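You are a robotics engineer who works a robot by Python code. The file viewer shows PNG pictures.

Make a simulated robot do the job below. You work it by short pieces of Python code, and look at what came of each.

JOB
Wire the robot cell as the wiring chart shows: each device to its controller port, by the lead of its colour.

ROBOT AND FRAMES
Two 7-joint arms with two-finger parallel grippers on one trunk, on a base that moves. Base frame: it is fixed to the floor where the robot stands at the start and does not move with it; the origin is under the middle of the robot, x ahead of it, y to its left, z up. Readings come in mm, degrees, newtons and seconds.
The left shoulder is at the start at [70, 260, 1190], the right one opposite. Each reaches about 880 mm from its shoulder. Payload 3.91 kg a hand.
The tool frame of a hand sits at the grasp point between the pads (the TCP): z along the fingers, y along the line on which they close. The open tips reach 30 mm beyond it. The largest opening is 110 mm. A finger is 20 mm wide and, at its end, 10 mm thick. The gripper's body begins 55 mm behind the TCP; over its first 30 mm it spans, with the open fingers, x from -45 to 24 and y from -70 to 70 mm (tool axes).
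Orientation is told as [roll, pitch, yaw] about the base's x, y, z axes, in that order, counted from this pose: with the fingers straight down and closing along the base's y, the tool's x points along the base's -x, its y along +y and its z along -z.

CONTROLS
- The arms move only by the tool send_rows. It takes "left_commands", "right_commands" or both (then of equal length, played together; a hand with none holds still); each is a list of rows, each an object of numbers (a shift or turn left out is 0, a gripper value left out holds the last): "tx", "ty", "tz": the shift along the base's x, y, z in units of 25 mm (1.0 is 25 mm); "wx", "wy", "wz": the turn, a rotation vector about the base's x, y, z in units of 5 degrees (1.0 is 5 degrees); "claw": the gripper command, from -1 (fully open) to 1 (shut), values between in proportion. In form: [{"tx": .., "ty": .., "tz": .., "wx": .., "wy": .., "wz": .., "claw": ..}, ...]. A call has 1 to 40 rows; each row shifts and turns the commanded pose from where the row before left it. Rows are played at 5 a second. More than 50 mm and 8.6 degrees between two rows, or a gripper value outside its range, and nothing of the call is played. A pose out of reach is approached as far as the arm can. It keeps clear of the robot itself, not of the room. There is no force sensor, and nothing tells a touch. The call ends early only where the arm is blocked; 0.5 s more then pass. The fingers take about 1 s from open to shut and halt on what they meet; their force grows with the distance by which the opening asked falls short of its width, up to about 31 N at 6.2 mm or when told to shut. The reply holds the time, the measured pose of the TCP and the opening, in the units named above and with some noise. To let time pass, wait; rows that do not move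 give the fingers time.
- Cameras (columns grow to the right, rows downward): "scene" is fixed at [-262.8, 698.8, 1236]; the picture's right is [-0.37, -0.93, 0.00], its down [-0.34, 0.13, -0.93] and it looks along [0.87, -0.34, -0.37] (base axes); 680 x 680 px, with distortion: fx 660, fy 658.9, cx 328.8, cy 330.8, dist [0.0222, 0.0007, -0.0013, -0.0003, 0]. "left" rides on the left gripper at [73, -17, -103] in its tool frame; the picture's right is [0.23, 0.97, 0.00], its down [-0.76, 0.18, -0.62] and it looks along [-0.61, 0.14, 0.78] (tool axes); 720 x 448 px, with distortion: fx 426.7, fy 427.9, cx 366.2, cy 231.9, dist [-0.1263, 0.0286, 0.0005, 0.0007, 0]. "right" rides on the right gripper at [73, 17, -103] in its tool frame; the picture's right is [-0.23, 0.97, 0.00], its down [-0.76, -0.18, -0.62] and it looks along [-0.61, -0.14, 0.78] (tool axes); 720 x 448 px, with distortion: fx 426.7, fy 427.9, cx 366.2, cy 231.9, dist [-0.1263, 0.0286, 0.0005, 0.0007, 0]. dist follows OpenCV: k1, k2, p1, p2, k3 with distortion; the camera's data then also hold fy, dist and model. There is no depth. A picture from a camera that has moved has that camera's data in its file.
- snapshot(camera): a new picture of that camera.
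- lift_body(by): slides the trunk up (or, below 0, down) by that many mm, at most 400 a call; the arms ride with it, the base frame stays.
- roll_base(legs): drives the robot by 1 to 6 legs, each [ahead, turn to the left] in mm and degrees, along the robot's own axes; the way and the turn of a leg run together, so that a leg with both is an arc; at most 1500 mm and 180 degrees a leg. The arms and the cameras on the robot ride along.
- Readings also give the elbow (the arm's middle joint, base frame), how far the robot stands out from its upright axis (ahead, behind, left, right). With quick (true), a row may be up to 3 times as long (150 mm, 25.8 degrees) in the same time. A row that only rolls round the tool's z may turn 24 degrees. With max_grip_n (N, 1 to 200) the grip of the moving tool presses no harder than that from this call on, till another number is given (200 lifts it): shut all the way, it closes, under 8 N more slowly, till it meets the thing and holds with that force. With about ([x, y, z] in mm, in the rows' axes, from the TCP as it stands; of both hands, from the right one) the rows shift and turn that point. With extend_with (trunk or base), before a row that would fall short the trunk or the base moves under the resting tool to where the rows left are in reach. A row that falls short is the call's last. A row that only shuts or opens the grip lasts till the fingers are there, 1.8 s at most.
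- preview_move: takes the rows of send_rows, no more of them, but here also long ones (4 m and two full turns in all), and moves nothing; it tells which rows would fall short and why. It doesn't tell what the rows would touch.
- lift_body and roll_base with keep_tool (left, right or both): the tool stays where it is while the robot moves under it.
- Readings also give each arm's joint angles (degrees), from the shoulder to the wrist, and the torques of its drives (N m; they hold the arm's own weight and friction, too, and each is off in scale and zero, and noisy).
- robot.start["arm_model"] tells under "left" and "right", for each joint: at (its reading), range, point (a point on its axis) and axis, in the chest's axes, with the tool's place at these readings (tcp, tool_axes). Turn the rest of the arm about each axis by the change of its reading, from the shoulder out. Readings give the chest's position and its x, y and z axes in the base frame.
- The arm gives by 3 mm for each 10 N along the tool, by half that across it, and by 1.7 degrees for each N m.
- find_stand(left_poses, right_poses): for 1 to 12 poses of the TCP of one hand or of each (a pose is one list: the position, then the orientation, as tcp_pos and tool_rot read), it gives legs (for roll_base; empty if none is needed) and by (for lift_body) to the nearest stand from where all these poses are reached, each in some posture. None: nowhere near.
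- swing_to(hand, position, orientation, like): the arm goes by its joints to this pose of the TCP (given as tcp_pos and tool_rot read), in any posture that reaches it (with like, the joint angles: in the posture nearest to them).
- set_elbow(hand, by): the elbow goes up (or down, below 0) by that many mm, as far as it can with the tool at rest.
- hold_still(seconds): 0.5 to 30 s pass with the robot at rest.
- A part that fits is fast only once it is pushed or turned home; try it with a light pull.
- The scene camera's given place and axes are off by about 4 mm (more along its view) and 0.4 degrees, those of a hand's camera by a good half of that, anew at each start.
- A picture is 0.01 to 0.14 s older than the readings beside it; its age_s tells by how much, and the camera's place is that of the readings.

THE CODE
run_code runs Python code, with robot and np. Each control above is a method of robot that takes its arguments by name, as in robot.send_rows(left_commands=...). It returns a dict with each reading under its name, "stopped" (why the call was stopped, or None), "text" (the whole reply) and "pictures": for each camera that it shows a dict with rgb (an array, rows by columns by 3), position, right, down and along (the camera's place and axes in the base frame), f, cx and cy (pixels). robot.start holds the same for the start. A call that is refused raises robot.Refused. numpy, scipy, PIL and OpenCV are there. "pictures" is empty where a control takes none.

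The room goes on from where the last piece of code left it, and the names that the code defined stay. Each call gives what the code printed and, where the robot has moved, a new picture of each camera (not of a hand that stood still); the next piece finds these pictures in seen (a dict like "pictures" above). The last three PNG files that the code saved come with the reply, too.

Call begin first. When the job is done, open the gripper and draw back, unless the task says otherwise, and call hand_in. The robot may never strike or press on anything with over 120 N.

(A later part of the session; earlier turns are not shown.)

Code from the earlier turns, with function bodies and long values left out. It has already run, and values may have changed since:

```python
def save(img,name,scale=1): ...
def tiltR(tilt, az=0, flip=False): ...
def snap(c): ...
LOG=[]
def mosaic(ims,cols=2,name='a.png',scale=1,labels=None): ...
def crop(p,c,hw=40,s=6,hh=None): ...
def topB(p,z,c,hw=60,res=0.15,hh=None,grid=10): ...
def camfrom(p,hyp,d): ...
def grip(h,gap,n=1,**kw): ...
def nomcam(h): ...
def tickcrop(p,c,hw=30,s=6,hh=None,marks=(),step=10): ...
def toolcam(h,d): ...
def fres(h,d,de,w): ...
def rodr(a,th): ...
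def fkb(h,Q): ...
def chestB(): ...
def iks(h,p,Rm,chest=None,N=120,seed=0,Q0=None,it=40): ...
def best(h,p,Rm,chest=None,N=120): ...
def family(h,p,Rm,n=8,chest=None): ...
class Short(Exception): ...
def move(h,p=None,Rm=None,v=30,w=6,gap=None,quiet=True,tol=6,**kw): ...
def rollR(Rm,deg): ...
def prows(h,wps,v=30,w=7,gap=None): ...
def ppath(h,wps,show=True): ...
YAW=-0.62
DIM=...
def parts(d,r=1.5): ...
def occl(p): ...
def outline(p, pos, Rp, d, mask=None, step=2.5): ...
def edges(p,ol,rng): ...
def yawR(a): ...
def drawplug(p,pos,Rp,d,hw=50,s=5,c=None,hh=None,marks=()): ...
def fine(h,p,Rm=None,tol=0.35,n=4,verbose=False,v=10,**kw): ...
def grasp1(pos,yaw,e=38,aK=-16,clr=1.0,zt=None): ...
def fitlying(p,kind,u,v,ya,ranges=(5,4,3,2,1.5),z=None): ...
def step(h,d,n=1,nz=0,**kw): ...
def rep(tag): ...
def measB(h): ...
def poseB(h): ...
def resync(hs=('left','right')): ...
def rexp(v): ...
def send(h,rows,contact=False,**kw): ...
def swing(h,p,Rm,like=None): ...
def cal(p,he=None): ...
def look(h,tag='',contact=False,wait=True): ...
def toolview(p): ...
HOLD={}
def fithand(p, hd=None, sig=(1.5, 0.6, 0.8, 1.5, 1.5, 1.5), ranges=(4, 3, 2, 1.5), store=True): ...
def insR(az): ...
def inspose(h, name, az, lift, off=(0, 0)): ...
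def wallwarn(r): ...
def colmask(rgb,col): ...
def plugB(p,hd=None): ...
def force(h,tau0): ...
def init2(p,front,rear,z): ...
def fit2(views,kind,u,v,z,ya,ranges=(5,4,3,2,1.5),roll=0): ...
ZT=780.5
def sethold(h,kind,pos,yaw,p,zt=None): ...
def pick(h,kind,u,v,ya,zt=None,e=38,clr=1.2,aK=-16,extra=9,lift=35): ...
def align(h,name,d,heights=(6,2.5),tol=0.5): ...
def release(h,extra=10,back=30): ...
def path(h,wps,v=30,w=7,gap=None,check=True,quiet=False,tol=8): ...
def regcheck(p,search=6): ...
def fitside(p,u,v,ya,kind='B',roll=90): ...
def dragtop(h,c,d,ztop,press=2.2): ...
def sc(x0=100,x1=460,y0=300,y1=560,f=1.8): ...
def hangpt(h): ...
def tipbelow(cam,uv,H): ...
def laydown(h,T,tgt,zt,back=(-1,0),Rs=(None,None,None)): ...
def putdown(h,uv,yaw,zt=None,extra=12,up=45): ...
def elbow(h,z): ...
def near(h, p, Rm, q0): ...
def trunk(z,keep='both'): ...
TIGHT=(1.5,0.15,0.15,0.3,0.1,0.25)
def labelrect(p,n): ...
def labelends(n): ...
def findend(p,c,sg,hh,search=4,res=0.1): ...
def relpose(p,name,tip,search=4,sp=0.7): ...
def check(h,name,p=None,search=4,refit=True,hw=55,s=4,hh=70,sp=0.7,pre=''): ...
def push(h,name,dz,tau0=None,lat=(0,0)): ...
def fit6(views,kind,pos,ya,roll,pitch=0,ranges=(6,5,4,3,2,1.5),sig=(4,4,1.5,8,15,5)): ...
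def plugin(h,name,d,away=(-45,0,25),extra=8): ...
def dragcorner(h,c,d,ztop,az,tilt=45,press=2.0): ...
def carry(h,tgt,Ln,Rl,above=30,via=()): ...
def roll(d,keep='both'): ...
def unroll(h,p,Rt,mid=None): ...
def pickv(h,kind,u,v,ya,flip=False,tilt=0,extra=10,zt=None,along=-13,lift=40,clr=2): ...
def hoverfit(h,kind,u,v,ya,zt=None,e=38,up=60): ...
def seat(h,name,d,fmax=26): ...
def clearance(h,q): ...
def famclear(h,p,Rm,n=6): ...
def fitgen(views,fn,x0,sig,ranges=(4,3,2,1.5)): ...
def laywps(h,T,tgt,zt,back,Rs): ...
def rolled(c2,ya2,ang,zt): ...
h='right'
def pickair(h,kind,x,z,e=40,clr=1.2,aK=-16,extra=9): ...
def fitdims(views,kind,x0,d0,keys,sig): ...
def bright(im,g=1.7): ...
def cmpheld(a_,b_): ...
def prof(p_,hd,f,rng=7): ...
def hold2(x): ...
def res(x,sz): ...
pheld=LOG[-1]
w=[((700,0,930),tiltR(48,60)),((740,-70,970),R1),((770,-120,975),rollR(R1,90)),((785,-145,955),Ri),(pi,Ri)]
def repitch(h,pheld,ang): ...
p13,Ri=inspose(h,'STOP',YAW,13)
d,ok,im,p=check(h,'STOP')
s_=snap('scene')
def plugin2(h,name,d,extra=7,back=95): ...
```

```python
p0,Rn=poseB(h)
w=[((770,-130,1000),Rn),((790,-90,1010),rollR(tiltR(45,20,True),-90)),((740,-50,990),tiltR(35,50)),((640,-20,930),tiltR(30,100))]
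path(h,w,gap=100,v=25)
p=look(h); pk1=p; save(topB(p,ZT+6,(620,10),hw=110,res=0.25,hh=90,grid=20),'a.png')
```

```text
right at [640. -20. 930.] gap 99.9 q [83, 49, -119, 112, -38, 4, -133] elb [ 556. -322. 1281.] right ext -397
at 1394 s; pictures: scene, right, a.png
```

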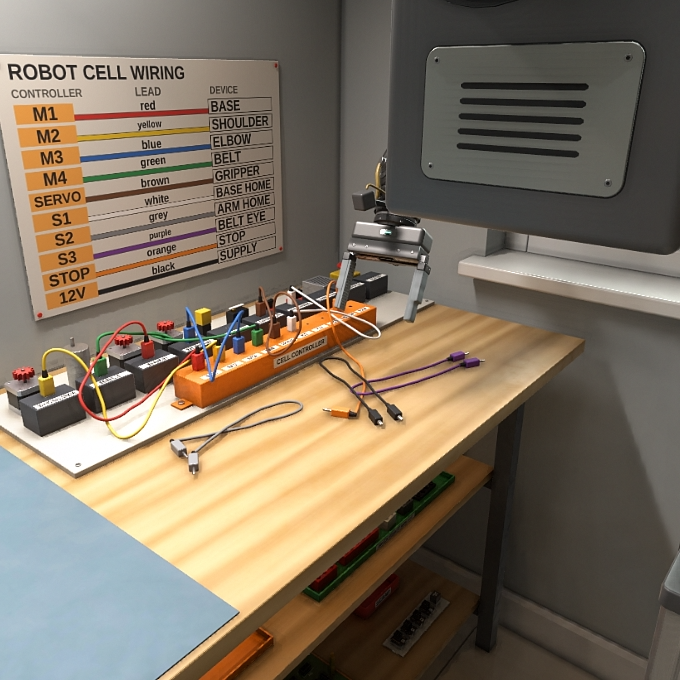

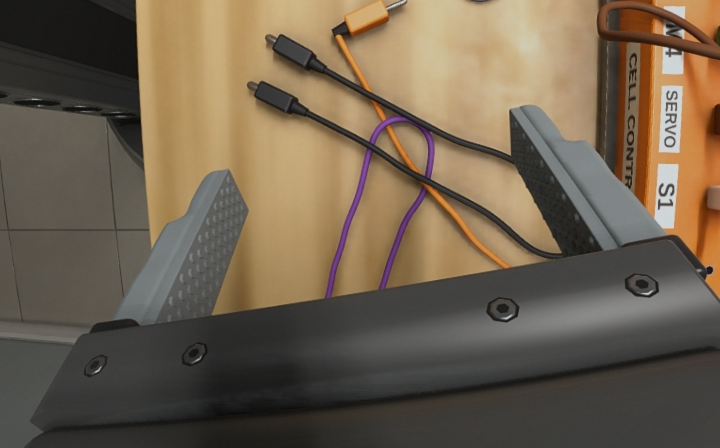

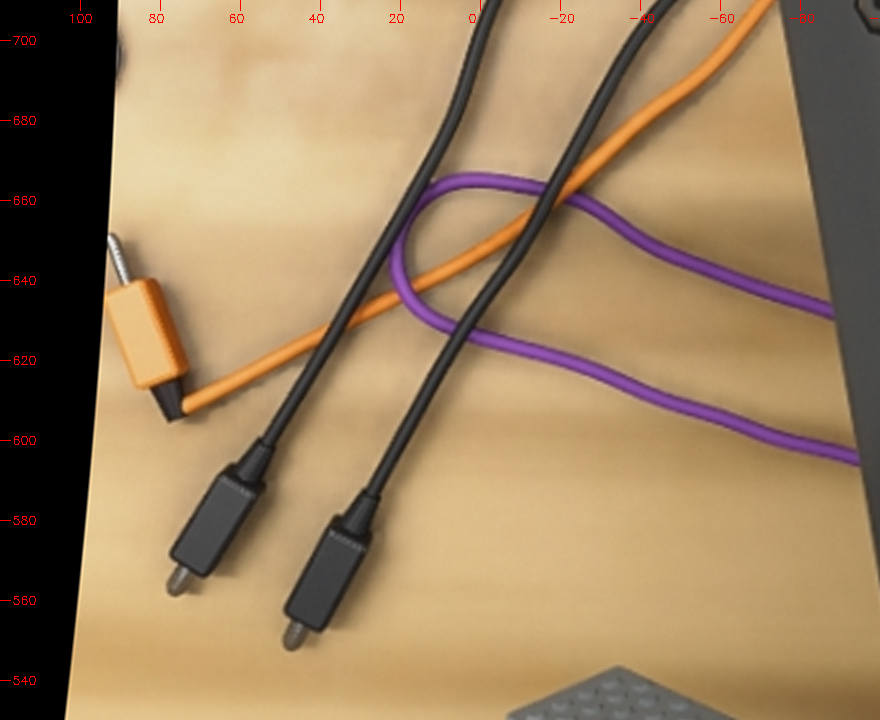

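```python
G,RG=grasp1([556,43],152,40); famclear(h,G,RG,5)
w1=[((585,25,860),tiltR(10,100))]; w2=[((590,25,880),tiltR(30,135)),(G+[0,0,55],RG)]
ok=ppath(h,w1+w2+[(G,RG)])
path(h,w1,gap=80,v=15); pk2=look(h)
if ok: path(h,w2,gap=50,v=15); pk3=look(h)
DIM['D']=dict(L=25.6,W=12,H=12,tl=9.5,tw=5.5,th=5.5,rnd=True,r0=4.0)
views=[pk1,pk2]+([pk3] if ok else [])
x,e,ims=fitdims(views,'D',(556.5,42.5,152),[25.6,12,12,9.5,5.5],['L','W','H','tl','tw'],[1,1,1,2,1]); print(x,e); mosaic([bright(i,1.5) for i in ims],3,'a.png')
```

```text
[54, 21, -91, 60, -84, 23, 150] 0 elb [ 591. -164. 1116.] {'sill': 233, 'wall': 236, 'wallLow': 297, 'window': 293, 'back': 239}
   [54, 21, -91, 60, -84, 23, 150] 0 elb [ 591. -164. 1117.] {'sill': 233, 'wall': 236, 'wallLow': 297, 'window': 293, 'back': 239}
   [65, 21, -118, 69, -60, 39, 165] 7 elb [ 619. -166. 1164.] {'sill': 267, 'wall': 227, 'wallLow': 326, 'window': 291, 'back': 259}
   [68, -13, 134, 60, 84, 23, -108] 0 elb [ 635.    9. 1167.] {'sill': 246, 'wall': 313, 'wallLow': 327, 'window': 385, 'back': 250}
   [72, -10, 147, 65, 72, 33, -115] 0 elb [ 646.   -7. 1188.] {'sill': 242, 'wall': 310, 'wallLow': 323, 'window': 381, 'back': 263}
16 every row is in reach
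right at [585.  25. 860.] gap 80.2 q [78, 30, -124, 117, -47, -23, -113] elb [ 623. -224. 1237.] right ext -297 
right at [585.  28. 863.] gap 49.8 q [82, 20, -141, 86, -30, 45, -173] elb [ 648. -169. 1253.] right ext -243 
[555.8   44.   556.11  44.17 555.33  45.5  151.09  25.86  11.63  11.89   8.98   5.24] 0.284745934305319
at 1400 s; pictures: scene, right, a.png
```

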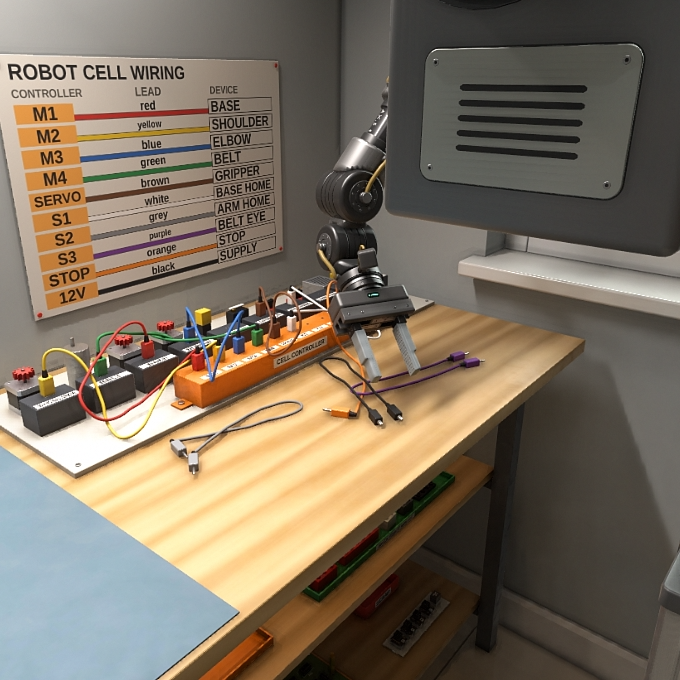

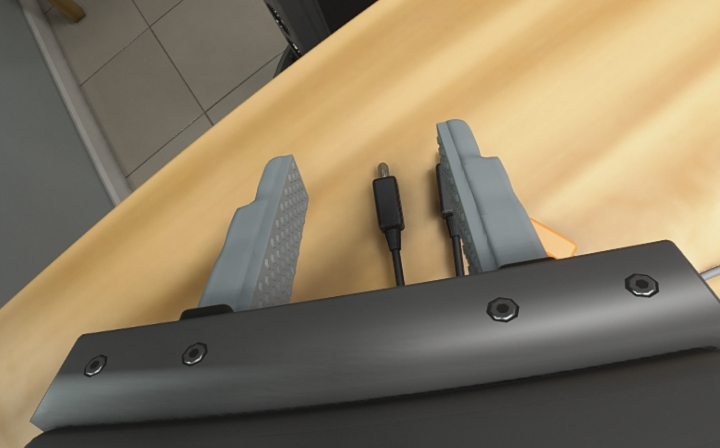

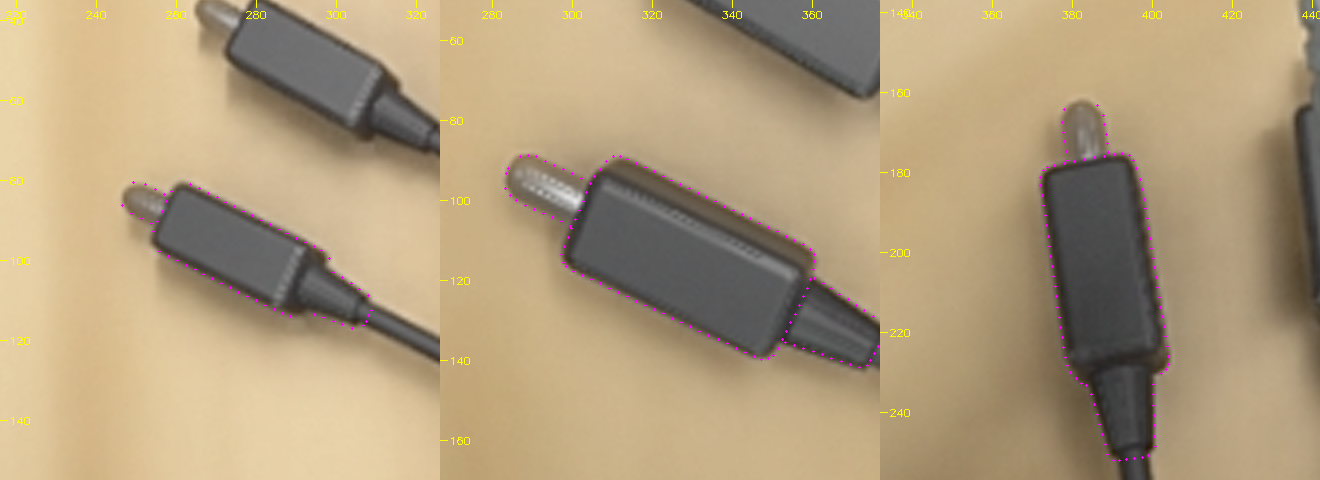

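```python
DIM['D']=dict(L=25.7,W=12,H=12,tl=9.1,tw=5.4,th=5.4,rnd=True,r0=4.0)
def pick(h,kind,u,v,ya,zt=None,e=40,clr=1.2,aK=-16,extra=9,lift=35,dy=0):
    zt=zt or ZT; z=zt+DIM[kind]['H']/2; x=np.array([u,v,ya],float); ims=[]
    for k,dz in enumerate((22,8,0)):
        c=x[:2]-12*yawR(x[2])[:2,0]+12*yawR(x[2]+dy)[:2,0]
        G,RG=grasp1(c,x[2]+dy,e,aK,clr,zt)
        move(h,G+[0,0,dz],RG,v=(20,8,4)[k],gap=DIM[kind]['W']+extra,tol=4)
        p=look(h); x2,er,im=fitlying(p,kind,*x,z=z,ranges=(5,4,3,2,1.5) if k==0 else (3,2,1.5)); print('  lying',x2,round(er,2),'tool-G',p['tB']-G)
        if np.linalg.norm(x2[:2]-x[:2])>4 or abs(x2[2]-x[2])>8: save(im,'a.png',1.5); raise Short('plug not where expected')
        x=x2
    ims.append(im); sethold(h,kind,x[:2],x[2],p,zt)
    grip(h,DIM[kind]['W']+1); r=grip(h,0,2)
    move(h,poseB(h)[0]+[0,0,lift],v=10)
    p=look(h); x1,er,im,_=fithand(p,sig=TIGHT); ims.append(im); print('  held gap',p['gap'],'shift',x1,round(er,2),HOLD[h]['p'])
    x1,er,im,new=fithand(p,sig=(1.5,0.15,0.5,0.3,6,0.25),store=False); print('  free pitch',round(x1[4],1),round(er,2)); globals()['pheld']=p
    return ims
ims=pick(h,'D',555.3,45.4,151.1,dy=-7,extra=10); mosaic([bright(i,1.5) for i in ims],2,'a.png')
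```

```text
lying [555.46  44.59 151.5 ] 0.43 tool-G [ 1.43 -0.37 21.71]
  lying [556.09  45.03 151.84] 0.54 tool-G [1.1  0.73 7.75]
  lying [556.82  45.3  152.01] 0.49 tool-G [ 1.25  0.96 -0.63]
  held gap 11.0 shift [ 0.97 -0.14 -0.04 -0.01  0.01 -0.14] 0.45 [ 5.03  0.18 39.48]
  free pitch 3.1 0.27
at 1408 s; pictures: scene, right, a.png
```

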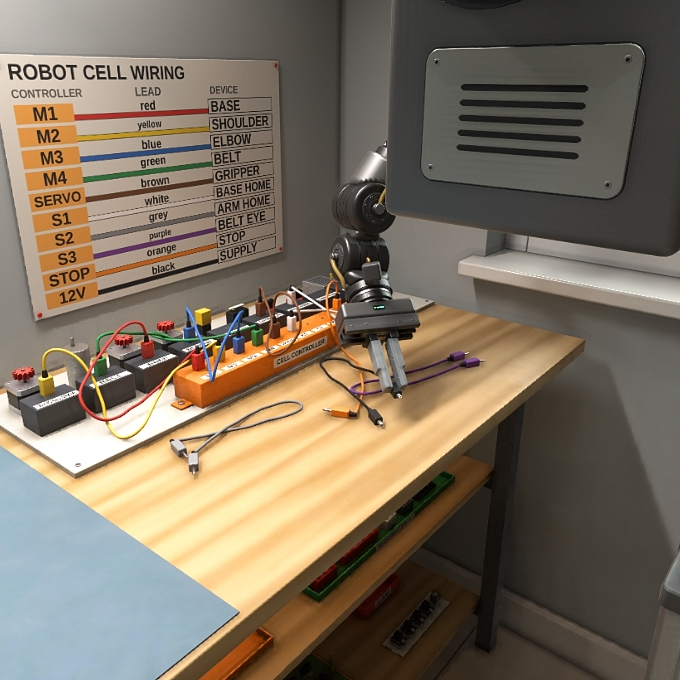

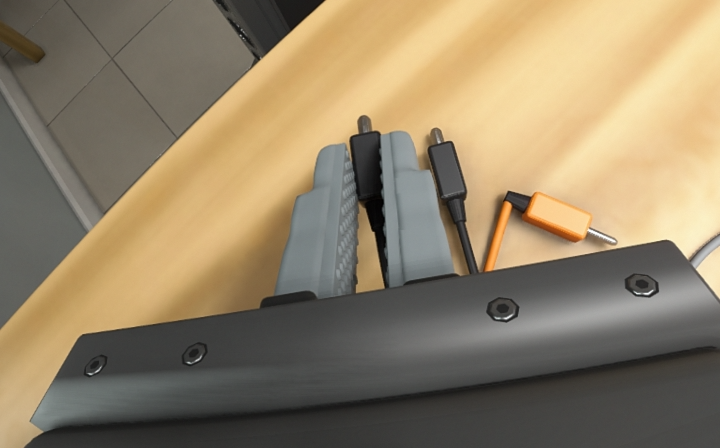

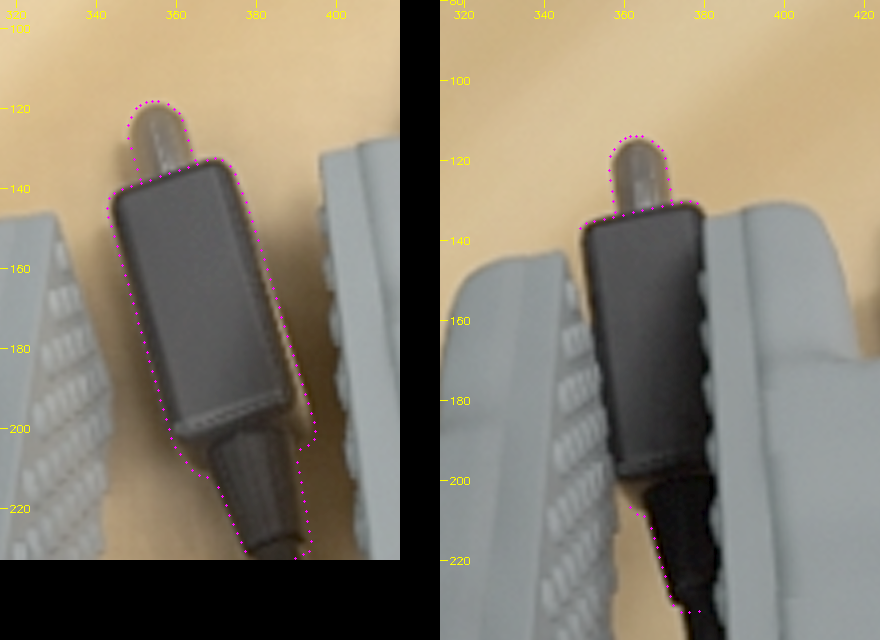

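```python
repitch(h,pheld,2.5)
pi,Ri=inspose(h,'12V',YAW,50); R1=tiltR(45,25)
w=[((610,10,900),tiltR(45,120)),((680,-50,960),tiltR(45,70)),((740,-120,985),R1),((765,-165,985),rollR(R1,90)),((780,-185,960),Ri),(pi,Ri)]
if ppath(h,w+[(pi+[0,0,-60],Ri)]):
    path(h,w,v=15,w=7); p13=inspose(h,'12V',YAW,13)[0]; path(h,[(p13,Ri,7)])
    d,ok,im,p=check(h,'12V'); s_=snap('scene'); mosaic([bright(im,1.3),crop(s_,(370,340),100,2.8,100)],2,'a.png')
```

```text
repitch [-0.41 -0.05 -0.03  0.    0.01 -0.06] 0.34 [ 4.92  0.25 39.38]
33 every row is in reach
right at [ 794. -185.  922.] gap 11.0 q [66, 59, -97, 102, -30, -38, 113] elb [ 496. -363. 1235.] right ext -431 
right at [ 794. -185.  885.] gap 11.0 q [63, 57, -100, 98, -22, -37, 109] elb [ 498. -352. 1215.] right ext -425 
12V id385 TIP [ 0.37  0.91 12.59] corr [ 0.   0.9 -0.2] socks 2* labs 3 rms 0.5 slip [-0.   0.1]
at 1422 s; pictures: scene, right, a.png
```

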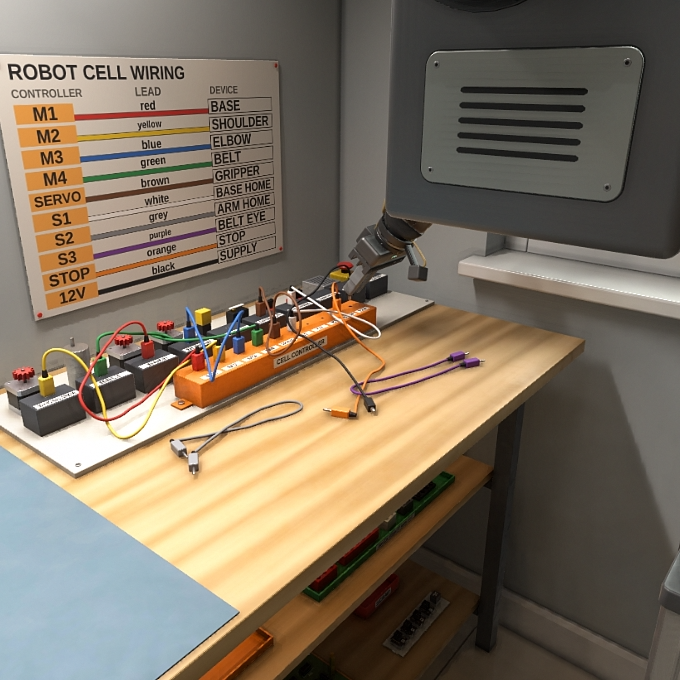

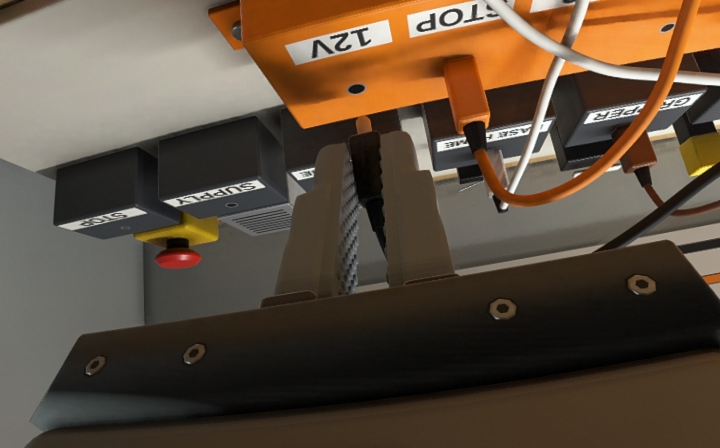

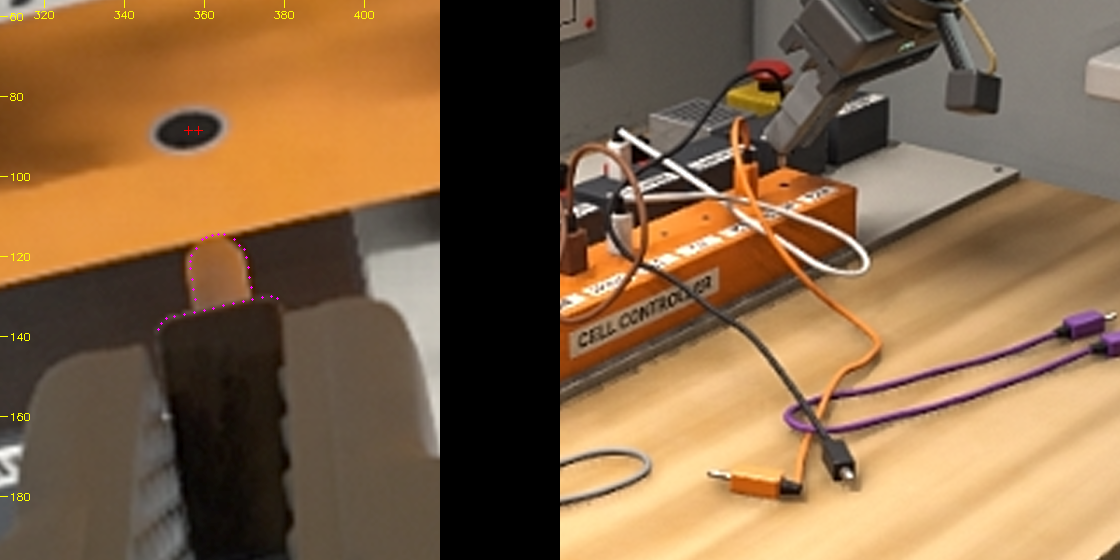

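```python
a=plugin2(h,'12V',d)
```

```text
12V id386 TIP [-0.38  0.16  6.77] corr [0.4 0.4 0.2] socks 2* labs 4 rms 0.5 slip [-0.1  0.1]
12V id387 TIP [ 1.02 -0.11  2.77] corr [0.  0.7 0.3] socks 1 labs 4 rms 0.6 slip [0.  0.1]
12V id388 TIP [-0.04  0.14  2.35] corr [-0.3  0.4  0.2] socks 1 labs 4 rms 0.6 slip [-0.   0.1]
  lag [0.1 1.7 2. ] F [-3.  0.  5.] 12V id389 TIP [-0.53  0.44 -1.43] corr [-0.2 -0.  -0.3] socks 1 labs 5 rms 0.6 slip [0.1 0.1]
  lag [-0.1  1.8  4.7] F [-3.  1.  9.] 12V id390 TIP [-0.65  0.42 -3.14] corr [-0.4 -0.1 -0.3] socks 1 labs 6 rms 0.6 slip [0.1 0. ]
  lag [-0.9  2.6  6.2] F [-2.  0. 12.] 12V id391 TIP [-0.65  0.44 -4.31] corr [ 0.3 -0.8 -0.1] socks 1 labs 6 rms 0.6 slip [ 0.1 -0. ]
  lag [-0.9  2.1  4.9] F [-5. -1. 13.] 12V id392 TIP [-0.68  0.37 -8.29] corr [ 0.4 -0.3  0.3] socks 1 labs 6 rms 0.5 slip [ 0. -0.]
  lag [-1.3  2.   7.4] F [-3. -1. 16.] 12V id393 TIP [-0.5   0.4  -8.37] corr [ 0.7 -0.2  0.6] socks 1 labs 6 rms 0.5 slip [ 0.1 -0. ]
  lag [-1.3  2.1  8.3] F [-4. -1. 18.] 12V id394 TIP [-0.51  0.4  -8.37] corr [ 0.7 -0.3  0.7] socks 1 labs 6 rms 0.5 slip [ 0.1 -0.1]
  lag [ 0.3  1.8 -1.7] F [-1.  2. -4.] 12V id395 TIP [-0.61  0.33 -8.24] corr [-0.2 -0.3  0.1] socks 1 labs 6 rms 0.5 slip [ 0.1 -0.1]
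SEATED 12V home -8.37 on pull -8.24
WARNING near right wall [538.0, 284.0, 685.0, 664.0]
at 1439 s; pictures: scene, right, a.png
```

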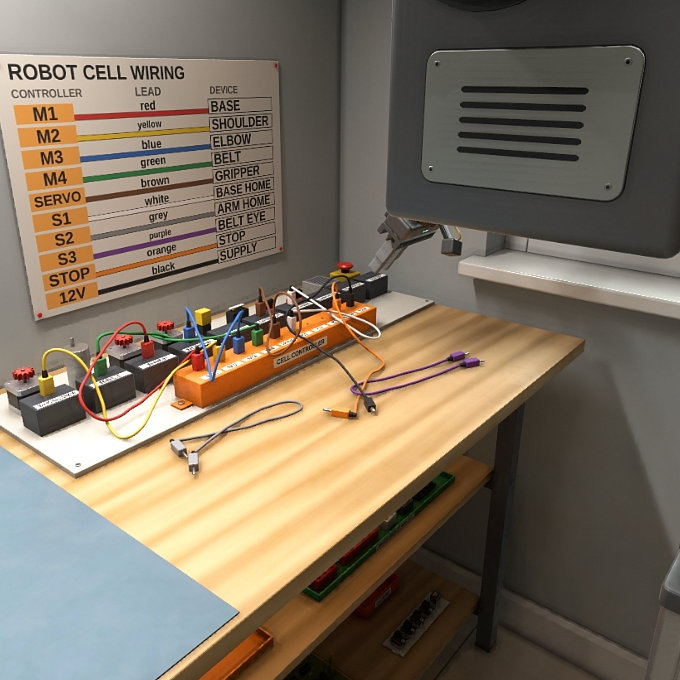

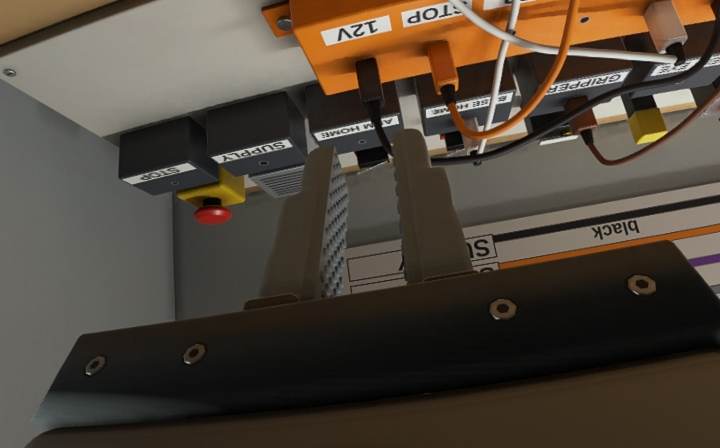

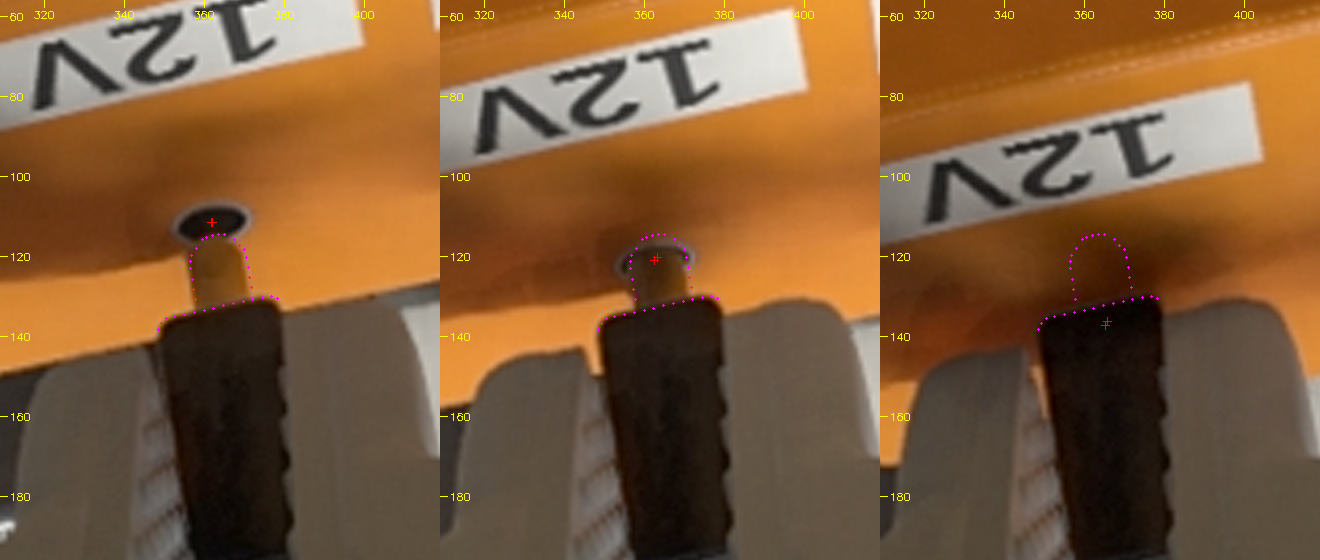

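```python
p0,Rn=poseB(h)
w=[((770,-160,1000),Rn),((790,-100,1020),rollR(tiltR(45,20,True),-90)),((740,-50,1000),tiltR(35,50)),((640,-20,930),tiltR(25,100))]
path(h,w,gap=100,v=25)
p=look(h); pk1=p; save(topB(p,ZT+6,(620,10),hw=110,res=0.25,hh=90,grid=20),'a.png')
```

```text
right at [640. -20. 930.] gap 99.8 q [85, 46, -120, 114, -40, 0, -130] elb [ 573. -309. 1293.] right ext -384
at 1450 s; pictures: scene, right, a.png
```

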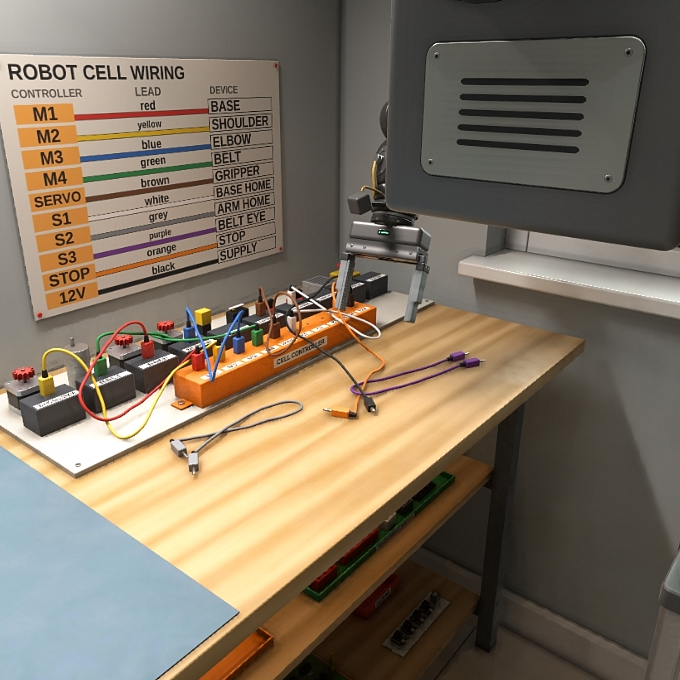

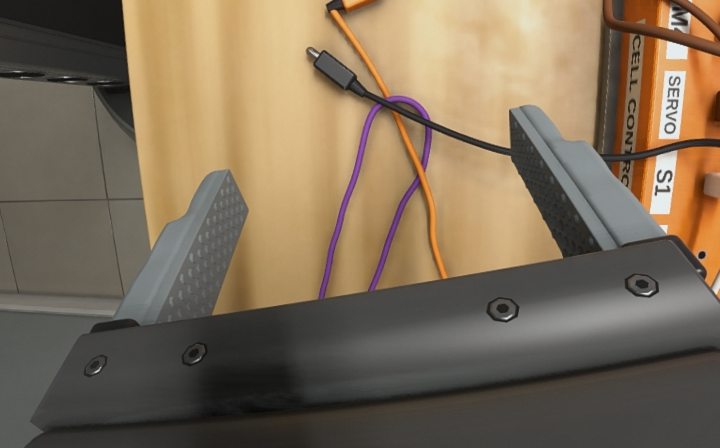

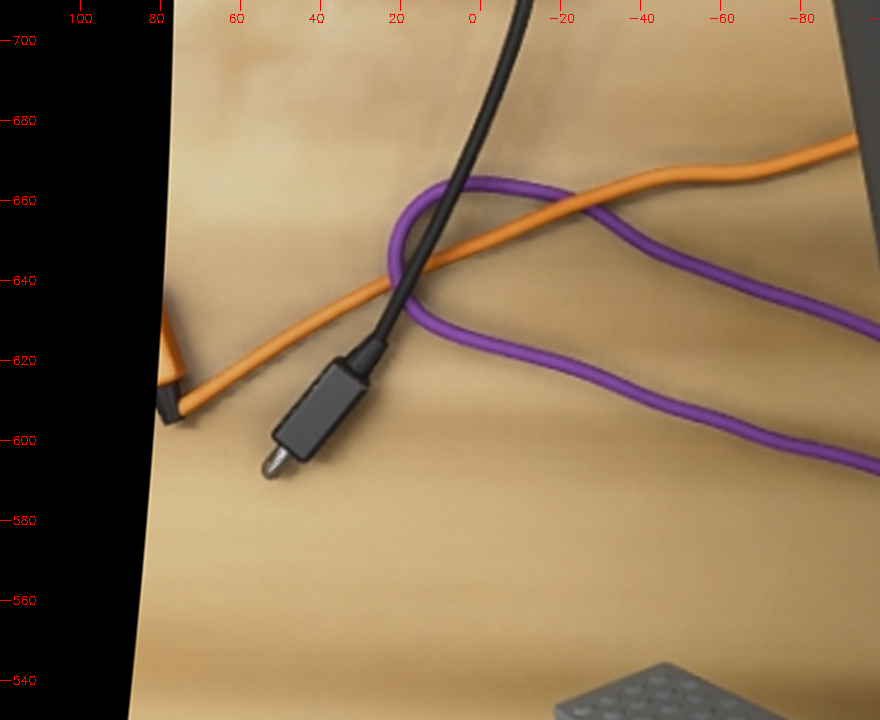

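```python
x,im,p=hoverfit(h,'D',598,47,142,e=40,up=50)
x6,e,Rf,ims=fit6([pk1,p],'D',np.array([x[0],x[1],ZT+6]),x[2],0,pitch=5,sig=(4,4,0.5,8,6,10)); print(x6,e)
mosaic([bright(i,1.5) for i in ims+[im]],3,'a.png')
print('SUPPLY'); 
for az in (0,-15,-30):
    pi,Ri=inspose(h,'SUPPLY',az,-9); print(az); famclear(h,pi,Ri,3)
print('DSTOP')
for az in (-15,-30,-45):
    pi,Ri=inspose(h,'DSTOP',az,-9); print(az); famclear(h,pi,Ri,3)
```

```text
9 every row is in reach
right at [624.  27. 858.] gap 45.3 q [77, 24, -131, 78, -38, 46, -174] elb [ 636. -190. 1226.] right ext -266 
[598.44  48.51 140.22] 0.3269327903718422
[598.01  48.67 785.95 139.67   1.04  -5.76] 0.5927938782688963
SUPPLY
0
   [30, 9, 36, 63, -25, -60, -14] 32 elb [ 504. -134. 1024.] {'sill': 96, 'wall': 106, 'wallLow': 153, 'window': 199, 'back': 164}
   [36, 42, -35, 61, -37, -26, 62] 46 elb [ 487. -297. 1111.] {'sill': 97, 'wall': 87, 'wallLow': 153, 'window': 158, 'back': 164}
   [82, 41, -147, 65, 0, -7, 129] 0 elb [ 586. -290. 1265.] {'sill': 97, 'wall': 106, 'wallLow': 153, 'window': 166, 'back': 164}
-15
   [27, 10, 22, 68, -8, -59, -2] 32 elb [ 488. -130. 1012.] {'sill': 102, 'wall': 117, 'wallLow': 165, 'window': 223, 'back': 158}
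   [33, 38, -29, 65, -32, -42, 68] 52 elb [ 482. -277. 1087.] {'sill': 102, 'wall': 117, 'wallLow': 165, 'window': 180, 'back': 158}
   [83, 37, -146, 68, -10, -17, 144] 1 elb [ 600. -273. 1269.] {'sill': 102, 'wall': 117, 'wallLow': 165, 'window': 183, 'back': 158}
-30
   [27, 11, 9, 67, 11, -59, 7] 33 elb [ 490. -131. 1014.] {'sill': 116, 'wall': 132, 'wallLow': 185, 'window': 245, 'back': 141}
   [34, 35, -32, 66, -26, -53, 78] 57 elb [ 494. -261. 1083.] {'sill': 116, 'wall': 132, 'wallLow': 185, 'window': 195, 'back': 141}
   [84, 32, -146, 66, -22, -21, 164] 0 elb [ 620. -241. 1270.] {'sill': 116, 'wall': 132, 'wallLow': 185, 'window': 215, 'back': 141}
DSTOP
-15
   [33, 14, 34, 56, -11, -55, -12] 36 elb [ 513. -163. 1040.] {'sill': 65, 'wall': 37, 'wallLow': 109, 'window': 152, 'back': 159}
   [36, 41, -26, 52, -33, -31, 61] 50 elb [ 490. -292. 1108.] {'sill': 65, 'wall': 37, 'wallLow': 109, 'window': 123, 'back': 159}
   [80, 41, -147, 56, -4, -6, 141] 0 elb [ 581. -293. 1255.] {'sill': 65, 'wall': 37, 'wallLow': 109, 'window': 150, 'back': 159}
-30
   [31, 14, 21, 58, 4, -54, 0] 36 elb [ 510. -157. 1035.] {'sill': 80, 'wall': 52, 'wallLow': 123, 'window': 176, 'back': 142}
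   [36, 38, -27, 55, -27, -44, 71] 53 elb [ 495. -278. 1099.] {'sill': 80, 'wall': 52, 'wallLow': 123, 'window': 156, 'back': 142}
   [81, 37, -147, 57, -15, -13, 157] 0 elb [ 599. -270. 1258.] {'sill': 80, 'wall': 52, 'wallLow': 123, 'window': 176, 'back': 142}
-45
   [33, 16, 6, 54, 18, -56, 15] 38 elb [ 521. -162. 1045.] {'sill': 89, 'wall': 71, 'wallLow': 141, 'window': 191, 'back': 122}
   [40, 36, -34, 53, -24, -53, 85] 50 elb [ 516. -264. 1105.] {'sill': 89, 'wall': 71, 'wallLow': 141, 'window': 186, 'back': 122}
   [80, 32, -143, 51, -29, -13, 172] 0 elb [ 616. -240. 1247.] {'sill': 89, 'wall': 71, 'wallLow': 141, 'window': 191, 'back': 122}
at 1452 s; pictures: scene, right, a.png
```

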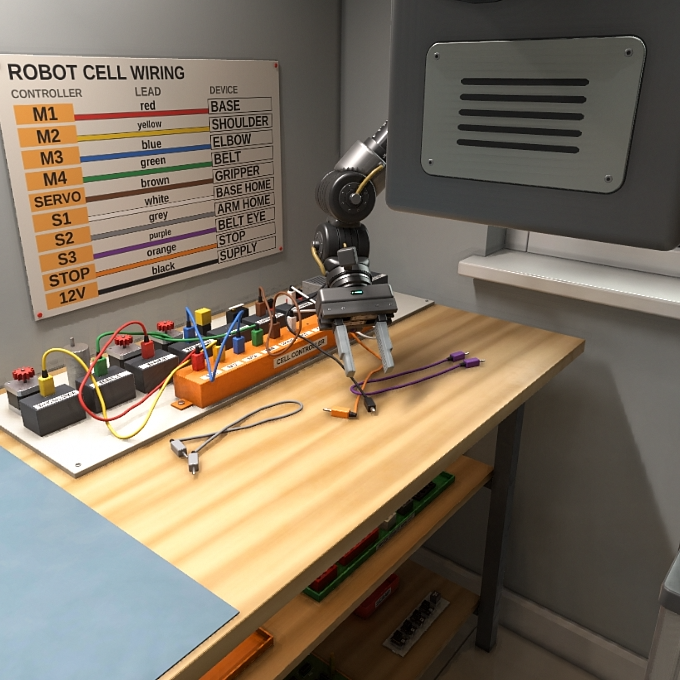

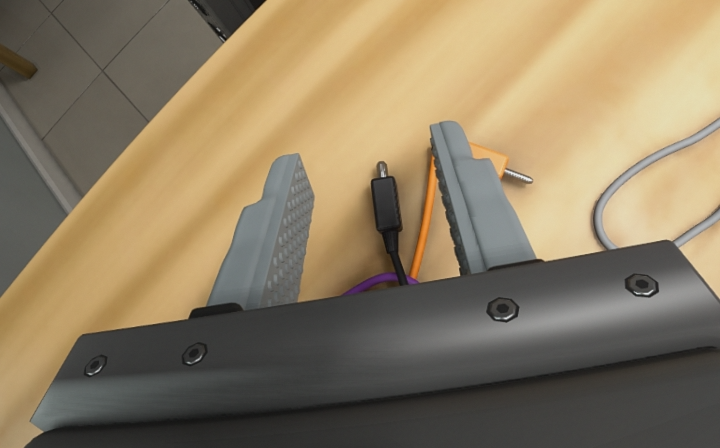

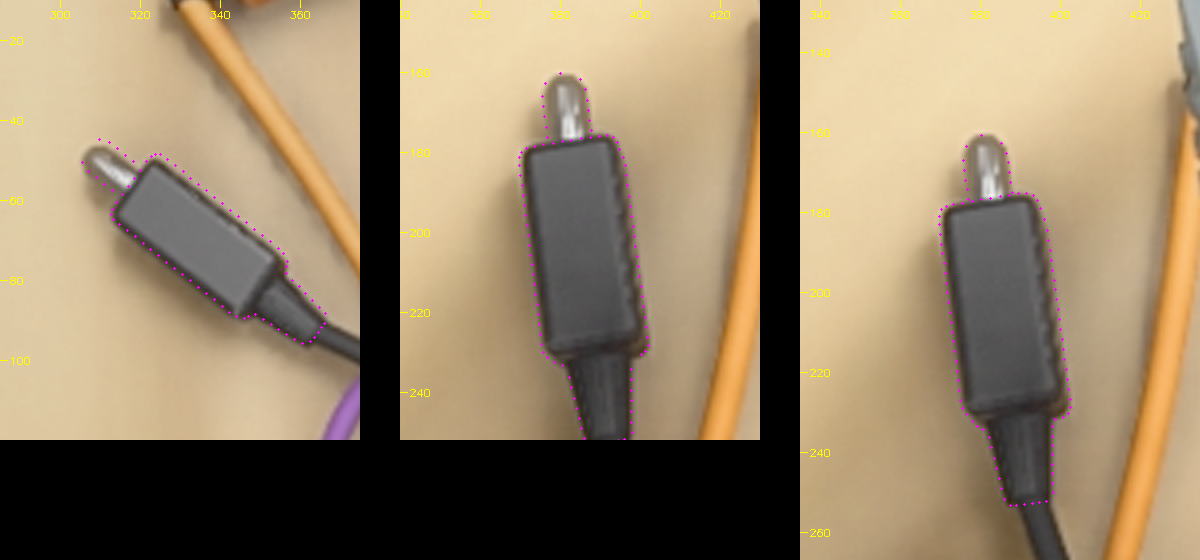

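```python
ims=pick(h,'D',*x,dy=-4,extra=7,clr=1.6); mosaic([bright(i,1.5) for i in ims],2,'a.png')
AZ=-15; pi,Ri=inspose(h,'SUPPLY',AZ,50); R1=tiltR(45,10)
w=[((640,10,920),tiltR(45,120)),((700,-70,990),tiltR(45,65)),((770,-170,1020),R1),((820,-240,1010),rollR(R1,90)),((865,-275,970),Ri),(pi,Ri)]
ppath(h,w+[(pi+[0,0,-60],Ri)])
```

```text
lying [598.11  47.77 140.5 ] 0.61 tool-G [ 1.04  0.65 20.64]
  lying [599.02  48.94 139.85] 0.56 tool-G [1.72 1.4  7.62]
  lying [598.68  48.63 139.91] 0.51 tool-G [0.63 0.67 0.4 ]
  held gap 10.8 shift [-0.36 -0.1  -0.03 -0.   -0.    0.  ] 0.34 [ 2.98  0.1  39.43]
  free pitch -0.7 0.3
34 every row is in reach
at 1460 s; pictures: scene, right, a.png
```

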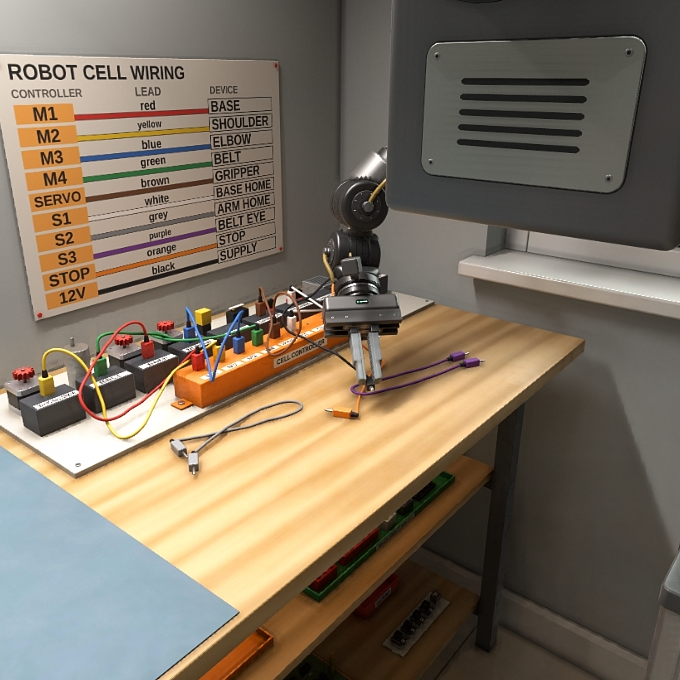

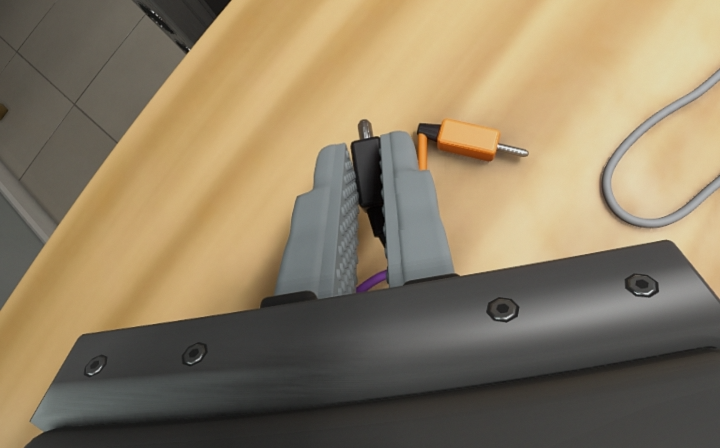

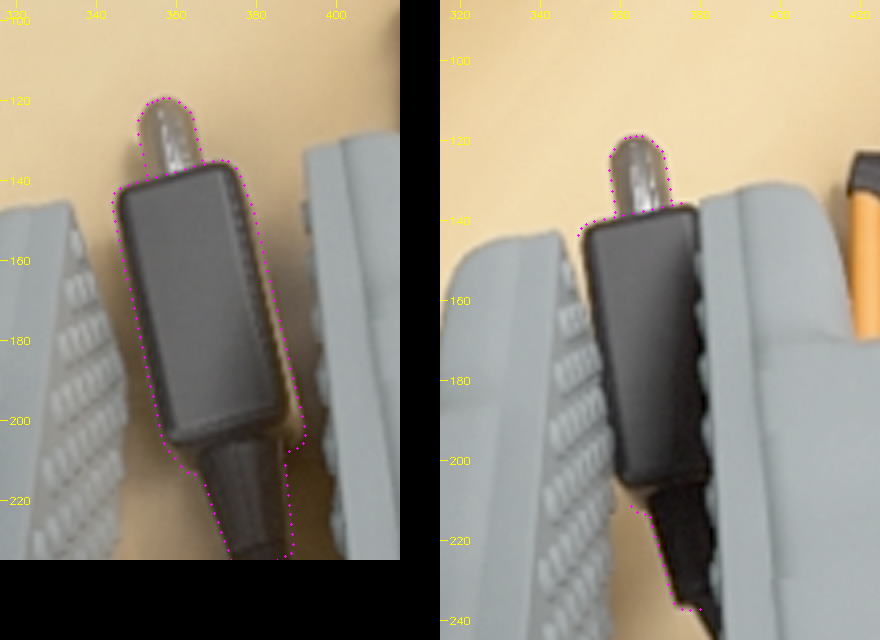

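```python
path(h,[((640,20,930),tiltR(45,120)),((700,-20,1030),tiltR(48,70))],v=12)
s_=snap('scene'); save(crop(s_,(335,290),90,5,90),'a.png')
```

```text
right at [ 700.  -20. 1030.] gap 10.8 q [80, 62, -105, 119, -26, 2, -112] elb [ 489. -378. 1289.] right ext -447 NEAR WALL
at 1464 s; pictures: scene, right, a.png
```

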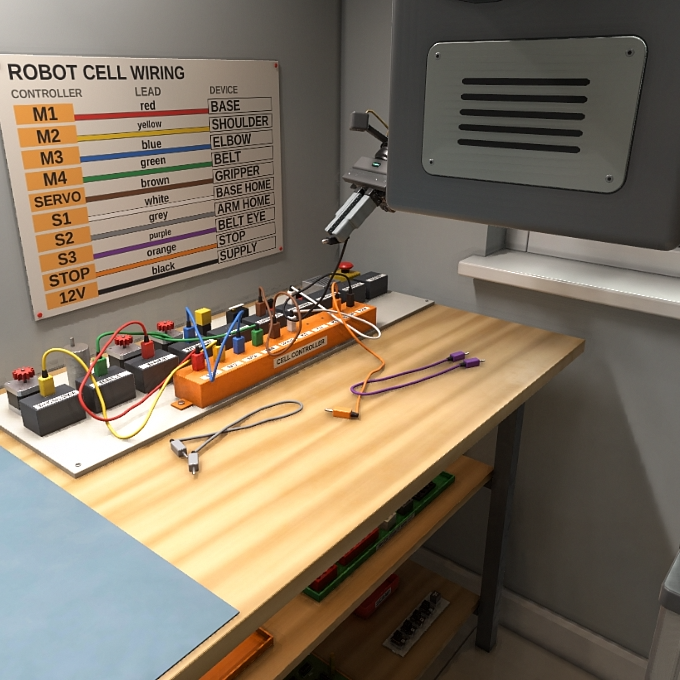

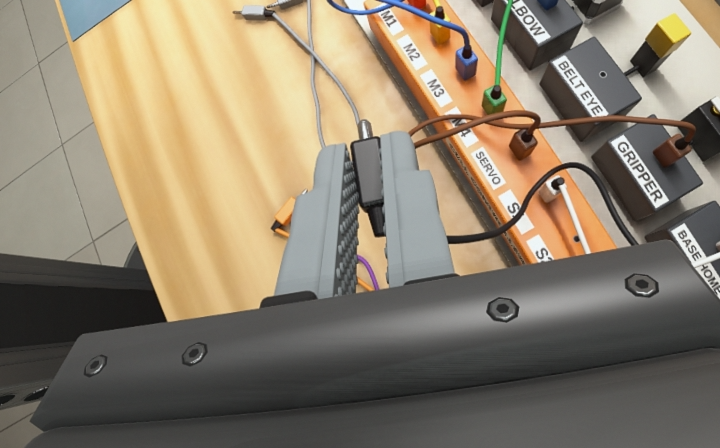

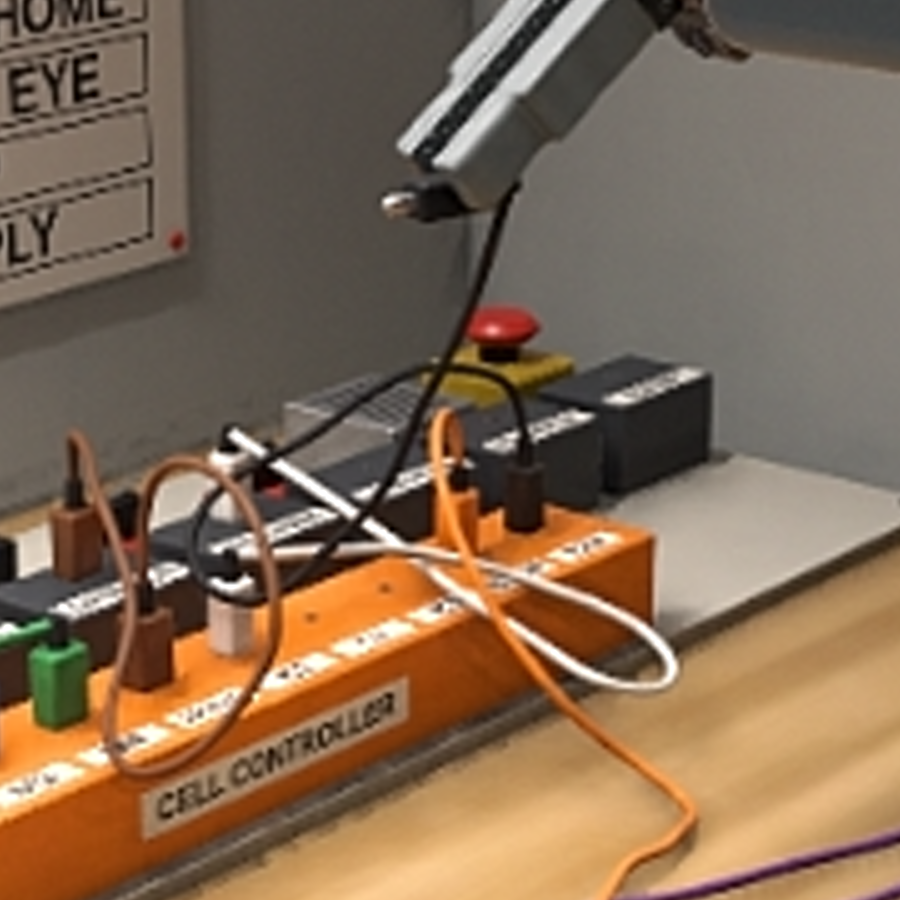

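```python
w=[((790,-20,1110),tiltR(52,60)),((850,-80,1180),tiltR(58,45))]
if ppath(h,w):
    path(h,w,v=12); s_=snap('scene'); save(crop(s_,(320,240),110,4,110),'a.png')
```

```text
9 every row is in reach
right at [ 850.  -80. 1180.] gap 10.8 q [90, 62, -92, 106, -30, 2, -92] elb [ 496. -376. 1332.] right ext -442
at 1469 s; pictures: scene, right, a.png
```

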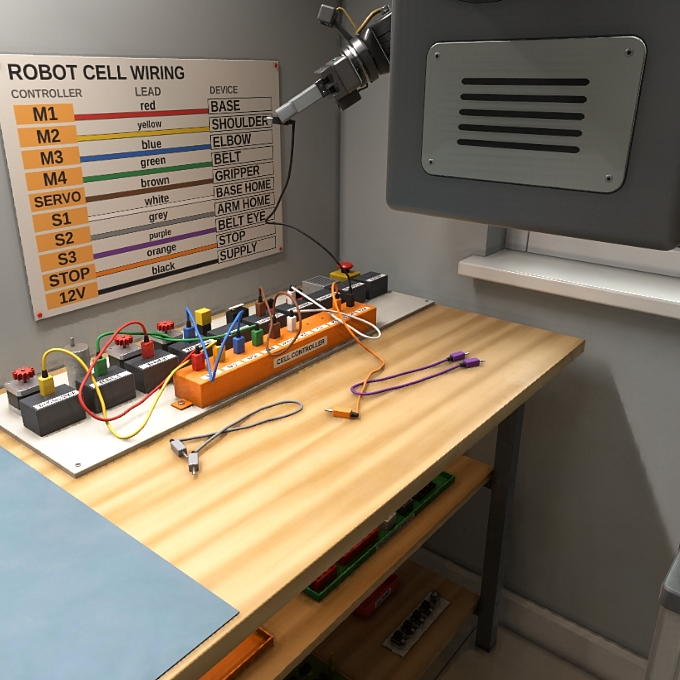

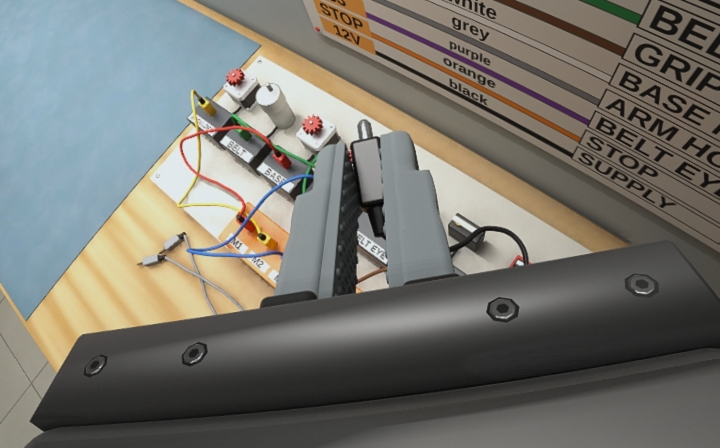

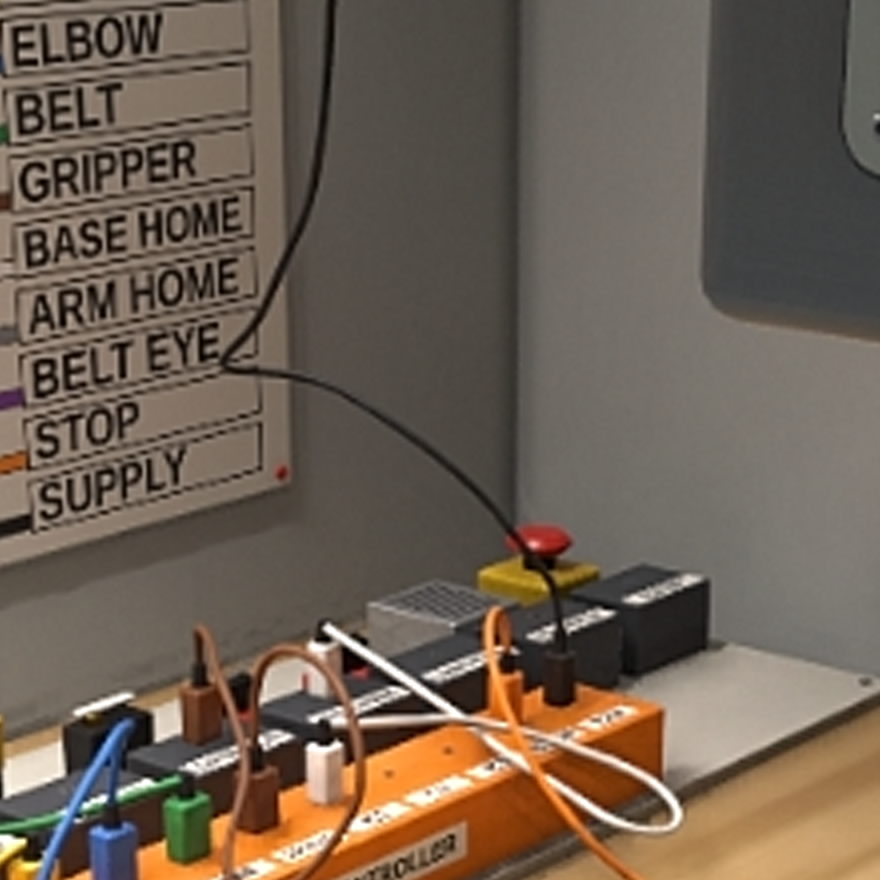

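```python
pi,Ri=inspose(h,'SUPPLY',AZ,50); R1=tiltR(48,5)
w=[((860,-190,1130),tiltR(52,20)),((850,-270,1060),R1),((850,-290,1020),rollR(R1,90)),((865,-285,975),Ri),(pi,Ri)]
if ppath(h,w+[(pi+[0,0,-60],Ri)]):
    path(h,w[:2],v=15); path(h,w[2:],v=15); p=look(h); s_=snap('scene'); save(crop(s_,(350,290),90,5,70),'a.png')
```

```text
33 every row is in reach
right at [ 850. -270. 1060.] gap 10.8 q [79, 70, -94, 99, -29, -21, -79] elb [ 448. -398. 1296.] right ext -464 NEAR WALL
right at [ 883. -280.  920.] gap 10.8 q [53, 52, -69, 76, -34, -35, 102] elb [ 503. -335. 1186.] right ext -407
at 1482 s; pictures: scene, right, a.png
```

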